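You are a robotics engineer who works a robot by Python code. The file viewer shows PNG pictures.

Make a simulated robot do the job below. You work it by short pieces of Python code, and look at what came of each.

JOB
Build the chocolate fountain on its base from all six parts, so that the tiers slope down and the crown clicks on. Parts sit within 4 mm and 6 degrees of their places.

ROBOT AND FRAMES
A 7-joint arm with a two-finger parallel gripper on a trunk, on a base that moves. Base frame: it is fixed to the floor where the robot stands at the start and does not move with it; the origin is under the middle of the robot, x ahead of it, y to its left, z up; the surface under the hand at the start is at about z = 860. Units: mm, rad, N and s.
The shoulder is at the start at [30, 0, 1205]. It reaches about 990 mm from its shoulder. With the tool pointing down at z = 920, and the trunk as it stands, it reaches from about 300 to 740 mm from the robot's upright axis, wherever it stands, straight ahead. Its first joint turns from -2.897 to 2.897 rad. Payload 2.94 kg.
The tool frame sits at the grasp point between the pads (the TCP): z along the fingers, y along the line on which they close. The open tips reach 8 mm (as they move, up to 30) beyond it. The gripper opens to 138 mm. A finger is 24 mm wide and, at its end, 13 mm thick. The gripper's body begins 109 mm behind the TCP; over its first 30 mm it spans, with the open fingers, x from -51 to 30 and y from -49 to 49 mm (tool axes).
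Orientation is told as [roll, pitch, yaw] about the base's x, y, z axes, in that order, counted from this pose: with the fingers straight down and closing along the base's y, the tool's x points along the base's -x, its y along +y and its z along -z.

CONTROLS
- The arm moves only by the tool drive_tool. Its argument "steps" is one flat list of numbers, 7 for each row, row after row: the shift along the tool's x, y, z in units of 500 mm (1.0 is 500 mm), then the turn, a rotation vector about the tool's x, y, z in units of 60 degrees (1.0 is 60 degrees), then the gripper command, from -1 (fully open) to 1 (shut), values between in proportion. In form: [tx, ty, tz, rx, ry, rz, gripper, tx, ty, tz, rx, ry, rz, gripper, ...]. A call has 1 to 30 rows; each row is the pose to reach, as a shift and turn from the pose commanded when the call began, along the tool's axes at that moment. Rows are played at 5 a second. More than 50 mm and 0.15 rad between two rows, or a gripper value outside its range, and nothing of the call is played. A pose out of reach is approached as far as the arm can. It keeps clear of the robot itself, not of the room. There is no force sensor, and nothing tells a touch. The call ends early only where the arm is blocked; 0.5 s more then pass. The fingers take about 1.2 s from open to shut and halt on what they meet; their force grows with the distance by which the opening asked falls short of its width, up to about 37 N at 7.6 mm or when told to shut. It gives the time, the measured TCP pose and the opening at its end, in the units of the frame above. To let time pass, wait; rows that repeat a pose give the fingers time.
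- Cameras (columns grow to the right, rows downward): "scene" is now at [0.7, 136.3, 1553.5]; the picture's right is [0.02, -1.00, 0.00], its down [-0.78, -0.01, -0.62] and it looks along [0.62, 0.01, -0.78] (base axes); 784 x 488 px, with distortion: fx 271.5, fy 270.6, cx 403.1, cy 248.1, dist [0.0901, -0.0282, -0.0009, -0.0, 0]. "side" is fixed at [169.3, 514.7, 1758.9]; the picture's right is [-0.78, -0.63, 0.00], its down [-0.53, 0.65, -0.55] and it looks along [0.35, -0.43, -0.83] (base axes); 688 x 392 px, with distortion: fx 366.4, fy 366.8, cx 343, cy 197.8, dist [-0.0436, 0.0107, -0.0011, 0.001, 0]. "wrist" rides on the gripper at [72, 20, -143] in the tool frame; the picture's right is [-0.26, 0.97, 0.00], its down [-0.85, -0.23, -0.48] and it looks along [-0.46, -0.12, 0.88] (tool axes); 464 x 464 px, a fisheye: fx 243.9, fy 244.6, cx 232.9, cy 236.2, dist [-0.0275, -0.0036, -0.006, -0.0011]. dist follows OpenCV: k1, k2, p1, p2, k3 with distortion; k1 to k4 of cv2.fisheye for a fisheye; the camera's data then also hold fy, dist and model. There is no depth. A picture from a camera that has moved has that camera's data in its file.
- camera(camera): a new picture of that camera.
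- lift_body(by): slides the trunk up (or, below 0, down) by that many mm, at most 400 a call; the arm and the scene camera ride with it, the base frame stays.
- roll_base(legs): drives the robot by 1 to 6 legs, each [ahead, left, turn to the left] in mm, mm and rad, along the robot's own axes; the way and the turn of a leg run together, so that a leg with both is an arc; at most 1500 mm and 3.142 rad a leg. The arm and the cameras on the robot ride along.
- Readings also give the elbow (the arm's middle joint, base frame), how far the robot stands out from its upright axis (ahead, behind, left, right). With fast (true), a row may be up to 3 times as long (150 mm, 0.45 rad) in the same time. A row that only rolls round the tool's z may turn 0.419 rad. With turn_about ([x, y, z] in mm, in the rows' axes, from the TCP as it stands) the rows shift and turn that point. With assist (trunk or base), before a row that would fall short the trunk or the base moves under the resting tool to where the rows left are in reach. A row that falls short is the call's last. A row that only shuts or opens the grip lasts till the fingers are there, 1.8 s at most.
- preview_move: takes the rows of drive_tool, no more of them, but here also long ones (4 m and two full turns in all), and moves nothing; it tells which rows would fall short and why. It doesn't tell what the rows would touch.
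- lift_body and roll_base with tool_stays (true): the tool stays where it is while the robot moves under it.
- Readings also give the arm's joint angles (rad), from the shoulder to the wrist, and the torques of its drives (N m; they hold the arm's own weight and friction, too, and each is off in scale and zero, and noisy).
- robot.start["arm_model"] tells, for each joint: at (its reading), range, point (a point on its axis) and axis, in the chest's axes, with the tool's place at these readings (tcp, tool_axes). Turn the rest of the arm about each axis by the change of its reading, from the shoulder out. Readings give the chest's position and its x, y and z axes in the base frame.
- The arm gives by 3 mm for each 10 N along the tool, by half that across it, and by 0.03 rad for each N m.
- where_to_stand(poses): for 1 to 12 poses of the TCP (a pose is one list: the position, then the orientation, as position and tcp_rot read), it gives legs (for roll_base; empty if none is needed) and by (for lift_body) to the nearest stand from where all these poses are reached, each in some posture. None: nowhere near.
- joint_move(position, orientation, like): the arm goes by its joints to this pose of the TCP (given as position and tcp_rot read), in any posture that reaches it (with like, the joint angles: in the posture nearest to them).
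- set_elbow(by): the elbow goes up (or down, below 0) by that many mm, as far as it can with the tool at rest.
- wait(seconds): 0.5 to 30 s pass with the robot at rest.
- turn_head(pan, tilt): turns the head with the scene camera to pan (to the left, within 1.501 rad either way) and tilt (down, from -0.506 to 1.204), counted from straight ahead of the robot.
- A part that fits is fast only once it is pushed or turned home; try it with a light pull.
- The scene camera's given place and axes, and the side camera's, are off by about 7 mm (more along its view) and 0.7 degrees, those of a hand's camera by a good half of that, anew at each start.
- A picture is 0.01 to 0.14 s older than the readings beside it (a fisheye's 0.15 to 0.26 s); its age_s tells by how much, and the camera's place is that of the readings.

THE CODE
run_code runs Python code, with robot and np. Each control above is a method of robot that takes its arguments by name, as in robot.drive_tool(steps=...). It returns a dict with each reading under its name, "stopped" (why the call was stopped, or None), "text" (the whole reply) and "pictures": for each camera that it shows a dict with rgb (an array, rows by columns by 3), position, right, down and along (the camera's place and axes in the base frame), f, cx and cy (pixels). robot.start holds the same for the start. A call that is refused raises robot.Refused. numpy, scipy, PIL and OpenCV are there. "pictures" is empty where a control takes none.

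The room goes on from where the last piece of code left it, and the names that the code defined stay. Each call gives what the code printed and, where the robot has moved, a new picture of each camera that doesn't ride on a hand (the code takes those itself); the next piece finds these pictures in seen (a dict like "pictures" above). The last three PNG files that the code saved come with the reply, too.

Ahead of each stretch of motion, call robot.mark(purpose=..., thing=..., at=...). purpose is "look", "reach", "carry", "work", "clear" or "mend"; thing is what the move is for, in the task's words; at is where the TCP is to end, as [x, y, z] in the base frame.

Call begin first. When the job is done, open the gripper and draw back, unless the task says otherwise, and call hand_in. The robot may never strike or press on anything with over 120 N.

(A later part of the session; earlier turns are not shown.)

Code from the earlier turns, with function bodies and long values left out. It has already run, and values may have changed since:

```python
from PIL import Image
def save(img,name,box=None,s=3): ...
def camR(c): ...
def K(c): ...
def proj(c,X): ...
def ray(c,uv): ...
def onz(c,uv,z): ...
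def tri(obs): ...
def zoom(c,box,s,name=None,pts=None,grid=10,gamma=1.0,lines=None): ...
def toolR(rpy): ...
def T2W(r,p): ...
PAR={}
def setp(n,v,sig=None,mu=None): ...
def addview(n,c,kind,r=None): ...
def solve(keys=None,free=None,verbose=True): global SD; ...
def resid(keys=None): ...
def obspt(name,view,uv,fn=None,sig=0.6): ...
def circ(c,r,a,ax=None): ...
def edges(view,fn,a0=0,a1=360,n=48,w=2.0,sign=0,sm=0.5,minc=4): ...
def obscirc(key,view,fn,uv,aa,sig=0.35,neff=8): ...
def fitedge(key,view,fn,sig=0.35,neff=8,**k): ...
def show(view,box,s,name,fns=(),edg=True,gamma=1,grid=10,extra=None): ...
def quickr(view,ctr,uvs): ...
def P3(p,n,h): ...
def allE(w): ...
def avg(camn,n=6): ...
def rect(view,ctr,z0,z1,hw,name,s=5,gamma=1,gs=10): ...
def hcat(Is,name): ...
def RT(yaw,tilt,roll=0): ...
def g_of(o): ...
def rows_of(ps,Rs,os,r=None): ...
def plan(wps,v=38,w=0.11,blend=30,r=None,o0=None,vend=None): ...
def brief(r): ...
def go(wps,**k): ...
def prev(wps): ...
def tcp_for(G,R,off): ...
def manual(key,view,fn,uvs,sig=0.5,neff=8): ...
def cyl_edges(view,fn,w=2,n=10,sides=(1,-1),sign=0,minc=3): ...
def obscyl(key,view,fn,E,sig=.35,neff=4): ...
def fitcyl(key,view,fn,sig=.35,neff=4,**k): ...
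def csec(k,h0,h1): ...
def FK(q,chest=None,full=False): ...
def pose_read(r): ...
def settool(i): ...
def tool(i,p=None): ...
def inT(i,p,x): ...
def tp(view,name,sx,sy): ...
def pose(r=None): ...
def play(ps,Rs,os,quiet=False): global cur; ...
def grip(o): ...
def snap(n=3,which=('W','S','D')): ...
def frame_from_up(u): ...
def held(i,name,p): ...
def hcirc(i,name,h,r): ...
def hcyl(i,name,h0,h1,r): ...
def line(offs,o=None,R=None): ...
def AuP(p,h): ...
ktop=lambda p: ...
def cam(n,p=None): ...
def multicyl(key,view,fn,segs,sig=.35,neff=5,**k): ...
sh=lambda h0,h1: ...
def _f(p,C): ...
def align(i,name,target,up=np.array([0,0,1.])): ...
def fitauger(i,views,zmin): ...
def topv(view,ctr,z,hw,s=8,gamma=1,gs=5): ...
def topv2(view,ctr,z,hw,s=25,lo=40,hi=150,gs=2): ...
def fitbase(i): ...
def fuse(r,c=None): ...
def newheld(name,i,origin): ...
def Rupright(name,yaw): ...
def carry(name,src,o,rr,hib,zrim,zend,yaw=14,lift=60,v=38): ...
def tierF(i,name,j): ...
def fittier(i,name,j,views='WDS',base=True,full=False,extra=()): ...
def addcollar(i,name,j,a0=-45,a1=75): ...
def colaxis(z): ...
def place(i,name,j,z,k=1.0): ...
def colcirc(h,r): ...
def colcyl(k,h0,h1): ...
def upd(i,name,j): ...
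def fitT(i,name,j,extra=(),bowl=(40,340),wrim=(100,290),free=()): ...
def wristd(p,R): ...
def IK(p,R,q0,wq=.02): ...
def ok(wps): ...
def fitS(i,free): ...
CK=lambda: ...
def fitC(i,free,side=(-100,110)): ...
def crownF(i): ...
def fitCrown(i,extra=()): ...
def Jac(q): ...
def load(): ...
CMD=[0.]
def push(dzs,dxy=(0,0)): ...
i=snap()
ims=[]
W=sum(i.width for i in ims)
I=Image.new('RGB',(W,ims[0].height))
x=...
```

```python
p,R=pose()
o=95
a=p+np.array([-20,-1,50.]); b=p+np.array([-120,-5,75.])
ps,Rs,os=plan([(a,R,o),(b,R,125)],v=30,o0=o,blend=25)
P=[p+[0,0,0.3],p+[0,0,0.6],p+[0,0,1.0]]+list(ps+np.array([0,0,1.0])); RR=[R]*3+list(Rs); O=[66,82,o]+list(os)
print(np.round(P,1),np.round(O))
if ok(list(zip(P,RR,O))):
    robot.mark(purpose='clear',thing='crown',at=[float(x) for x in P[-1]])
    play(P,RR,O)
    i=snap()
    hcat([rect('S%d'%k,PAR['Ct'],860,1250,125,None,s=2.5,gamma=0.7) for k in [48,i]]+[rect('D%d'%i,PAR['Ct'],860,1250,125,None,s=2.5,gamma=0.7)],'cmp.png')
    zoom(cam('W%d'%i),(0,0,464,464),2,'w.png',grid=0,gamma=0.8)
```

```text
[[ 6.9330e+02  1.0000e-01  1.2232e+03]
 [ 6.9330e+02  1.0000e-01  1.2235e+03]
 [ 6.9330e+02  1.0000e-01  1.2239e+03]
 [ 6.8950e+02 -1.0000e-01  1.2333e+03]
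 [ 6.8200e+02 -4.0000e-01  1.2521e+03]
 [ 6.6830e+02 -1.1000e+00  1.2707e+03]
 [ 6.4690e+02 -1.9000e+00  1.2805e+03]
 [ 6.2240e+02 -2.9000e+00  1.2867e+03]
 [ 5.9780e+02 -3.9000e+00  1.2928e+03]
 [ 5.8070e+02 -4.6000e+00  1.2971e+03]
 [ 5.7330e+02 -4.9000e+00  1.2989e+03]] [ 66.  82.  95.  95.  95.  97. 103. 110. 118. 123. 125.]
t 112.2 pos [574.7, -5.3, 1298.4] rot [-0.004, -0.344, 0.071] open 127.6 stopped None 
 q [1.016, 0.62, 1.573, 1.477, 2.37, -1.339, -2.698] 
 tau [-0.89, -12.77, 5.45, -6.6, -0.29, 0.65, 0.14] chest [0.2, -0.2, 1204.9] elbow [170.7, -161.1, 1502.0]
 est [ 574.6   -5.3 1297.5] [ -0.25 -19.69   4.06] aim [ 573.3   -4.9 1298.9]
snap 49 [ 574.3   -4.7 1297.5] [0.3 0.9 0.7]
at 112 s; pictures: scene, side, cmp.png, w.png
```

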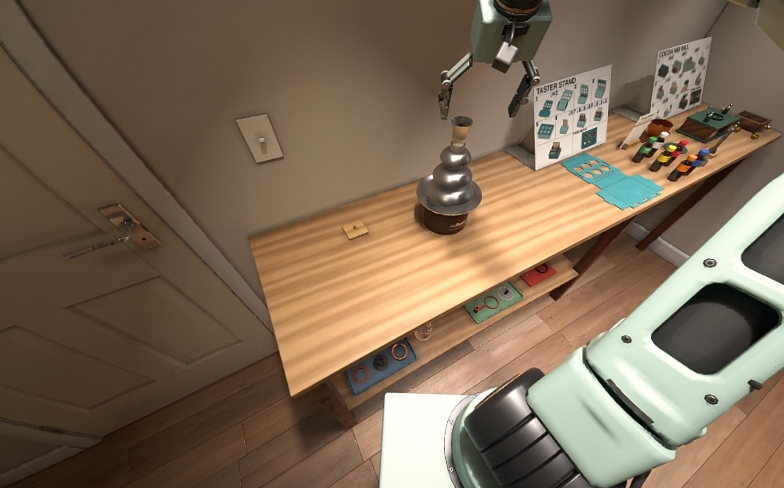

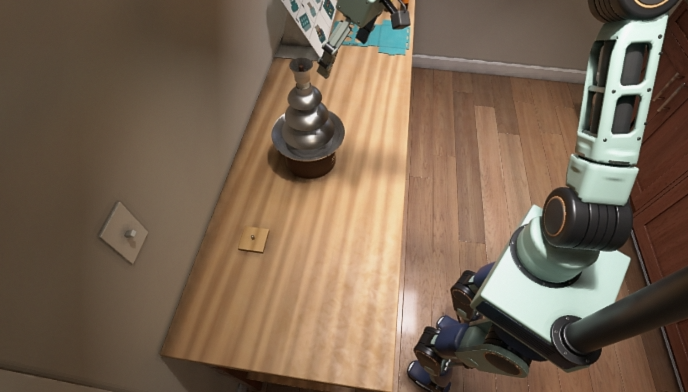

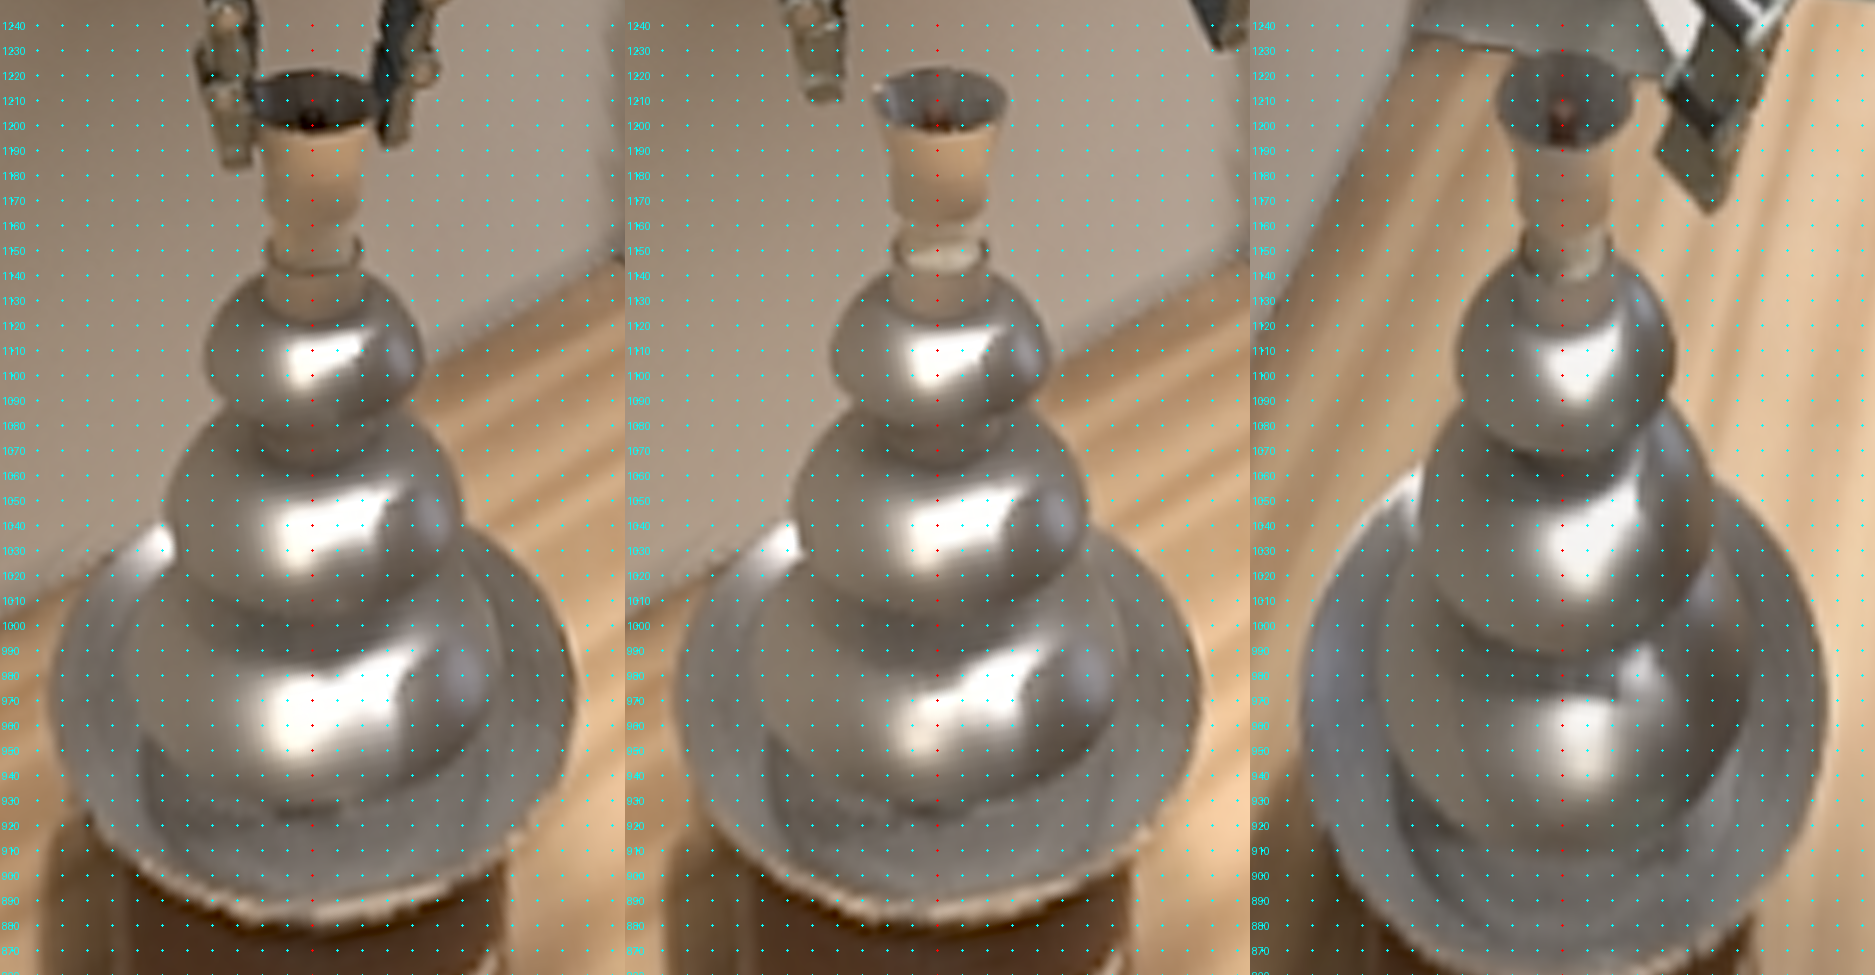

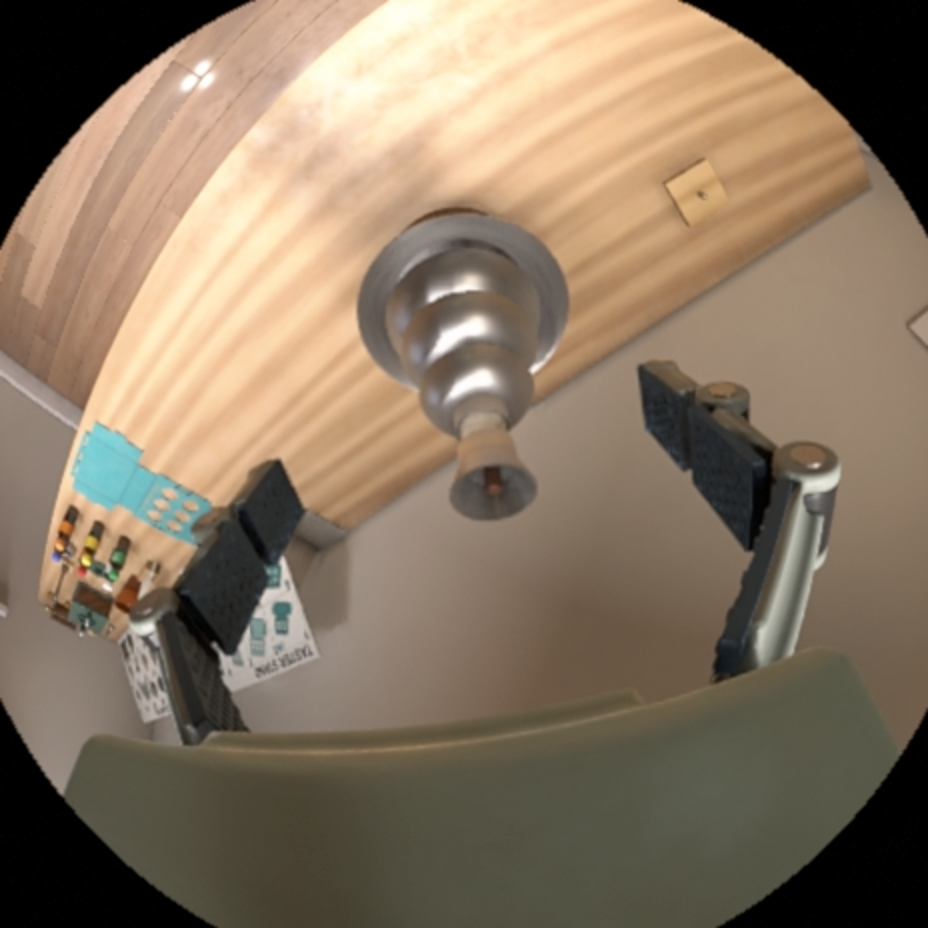

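Request:
hand_in()

```text
Handed in.
```

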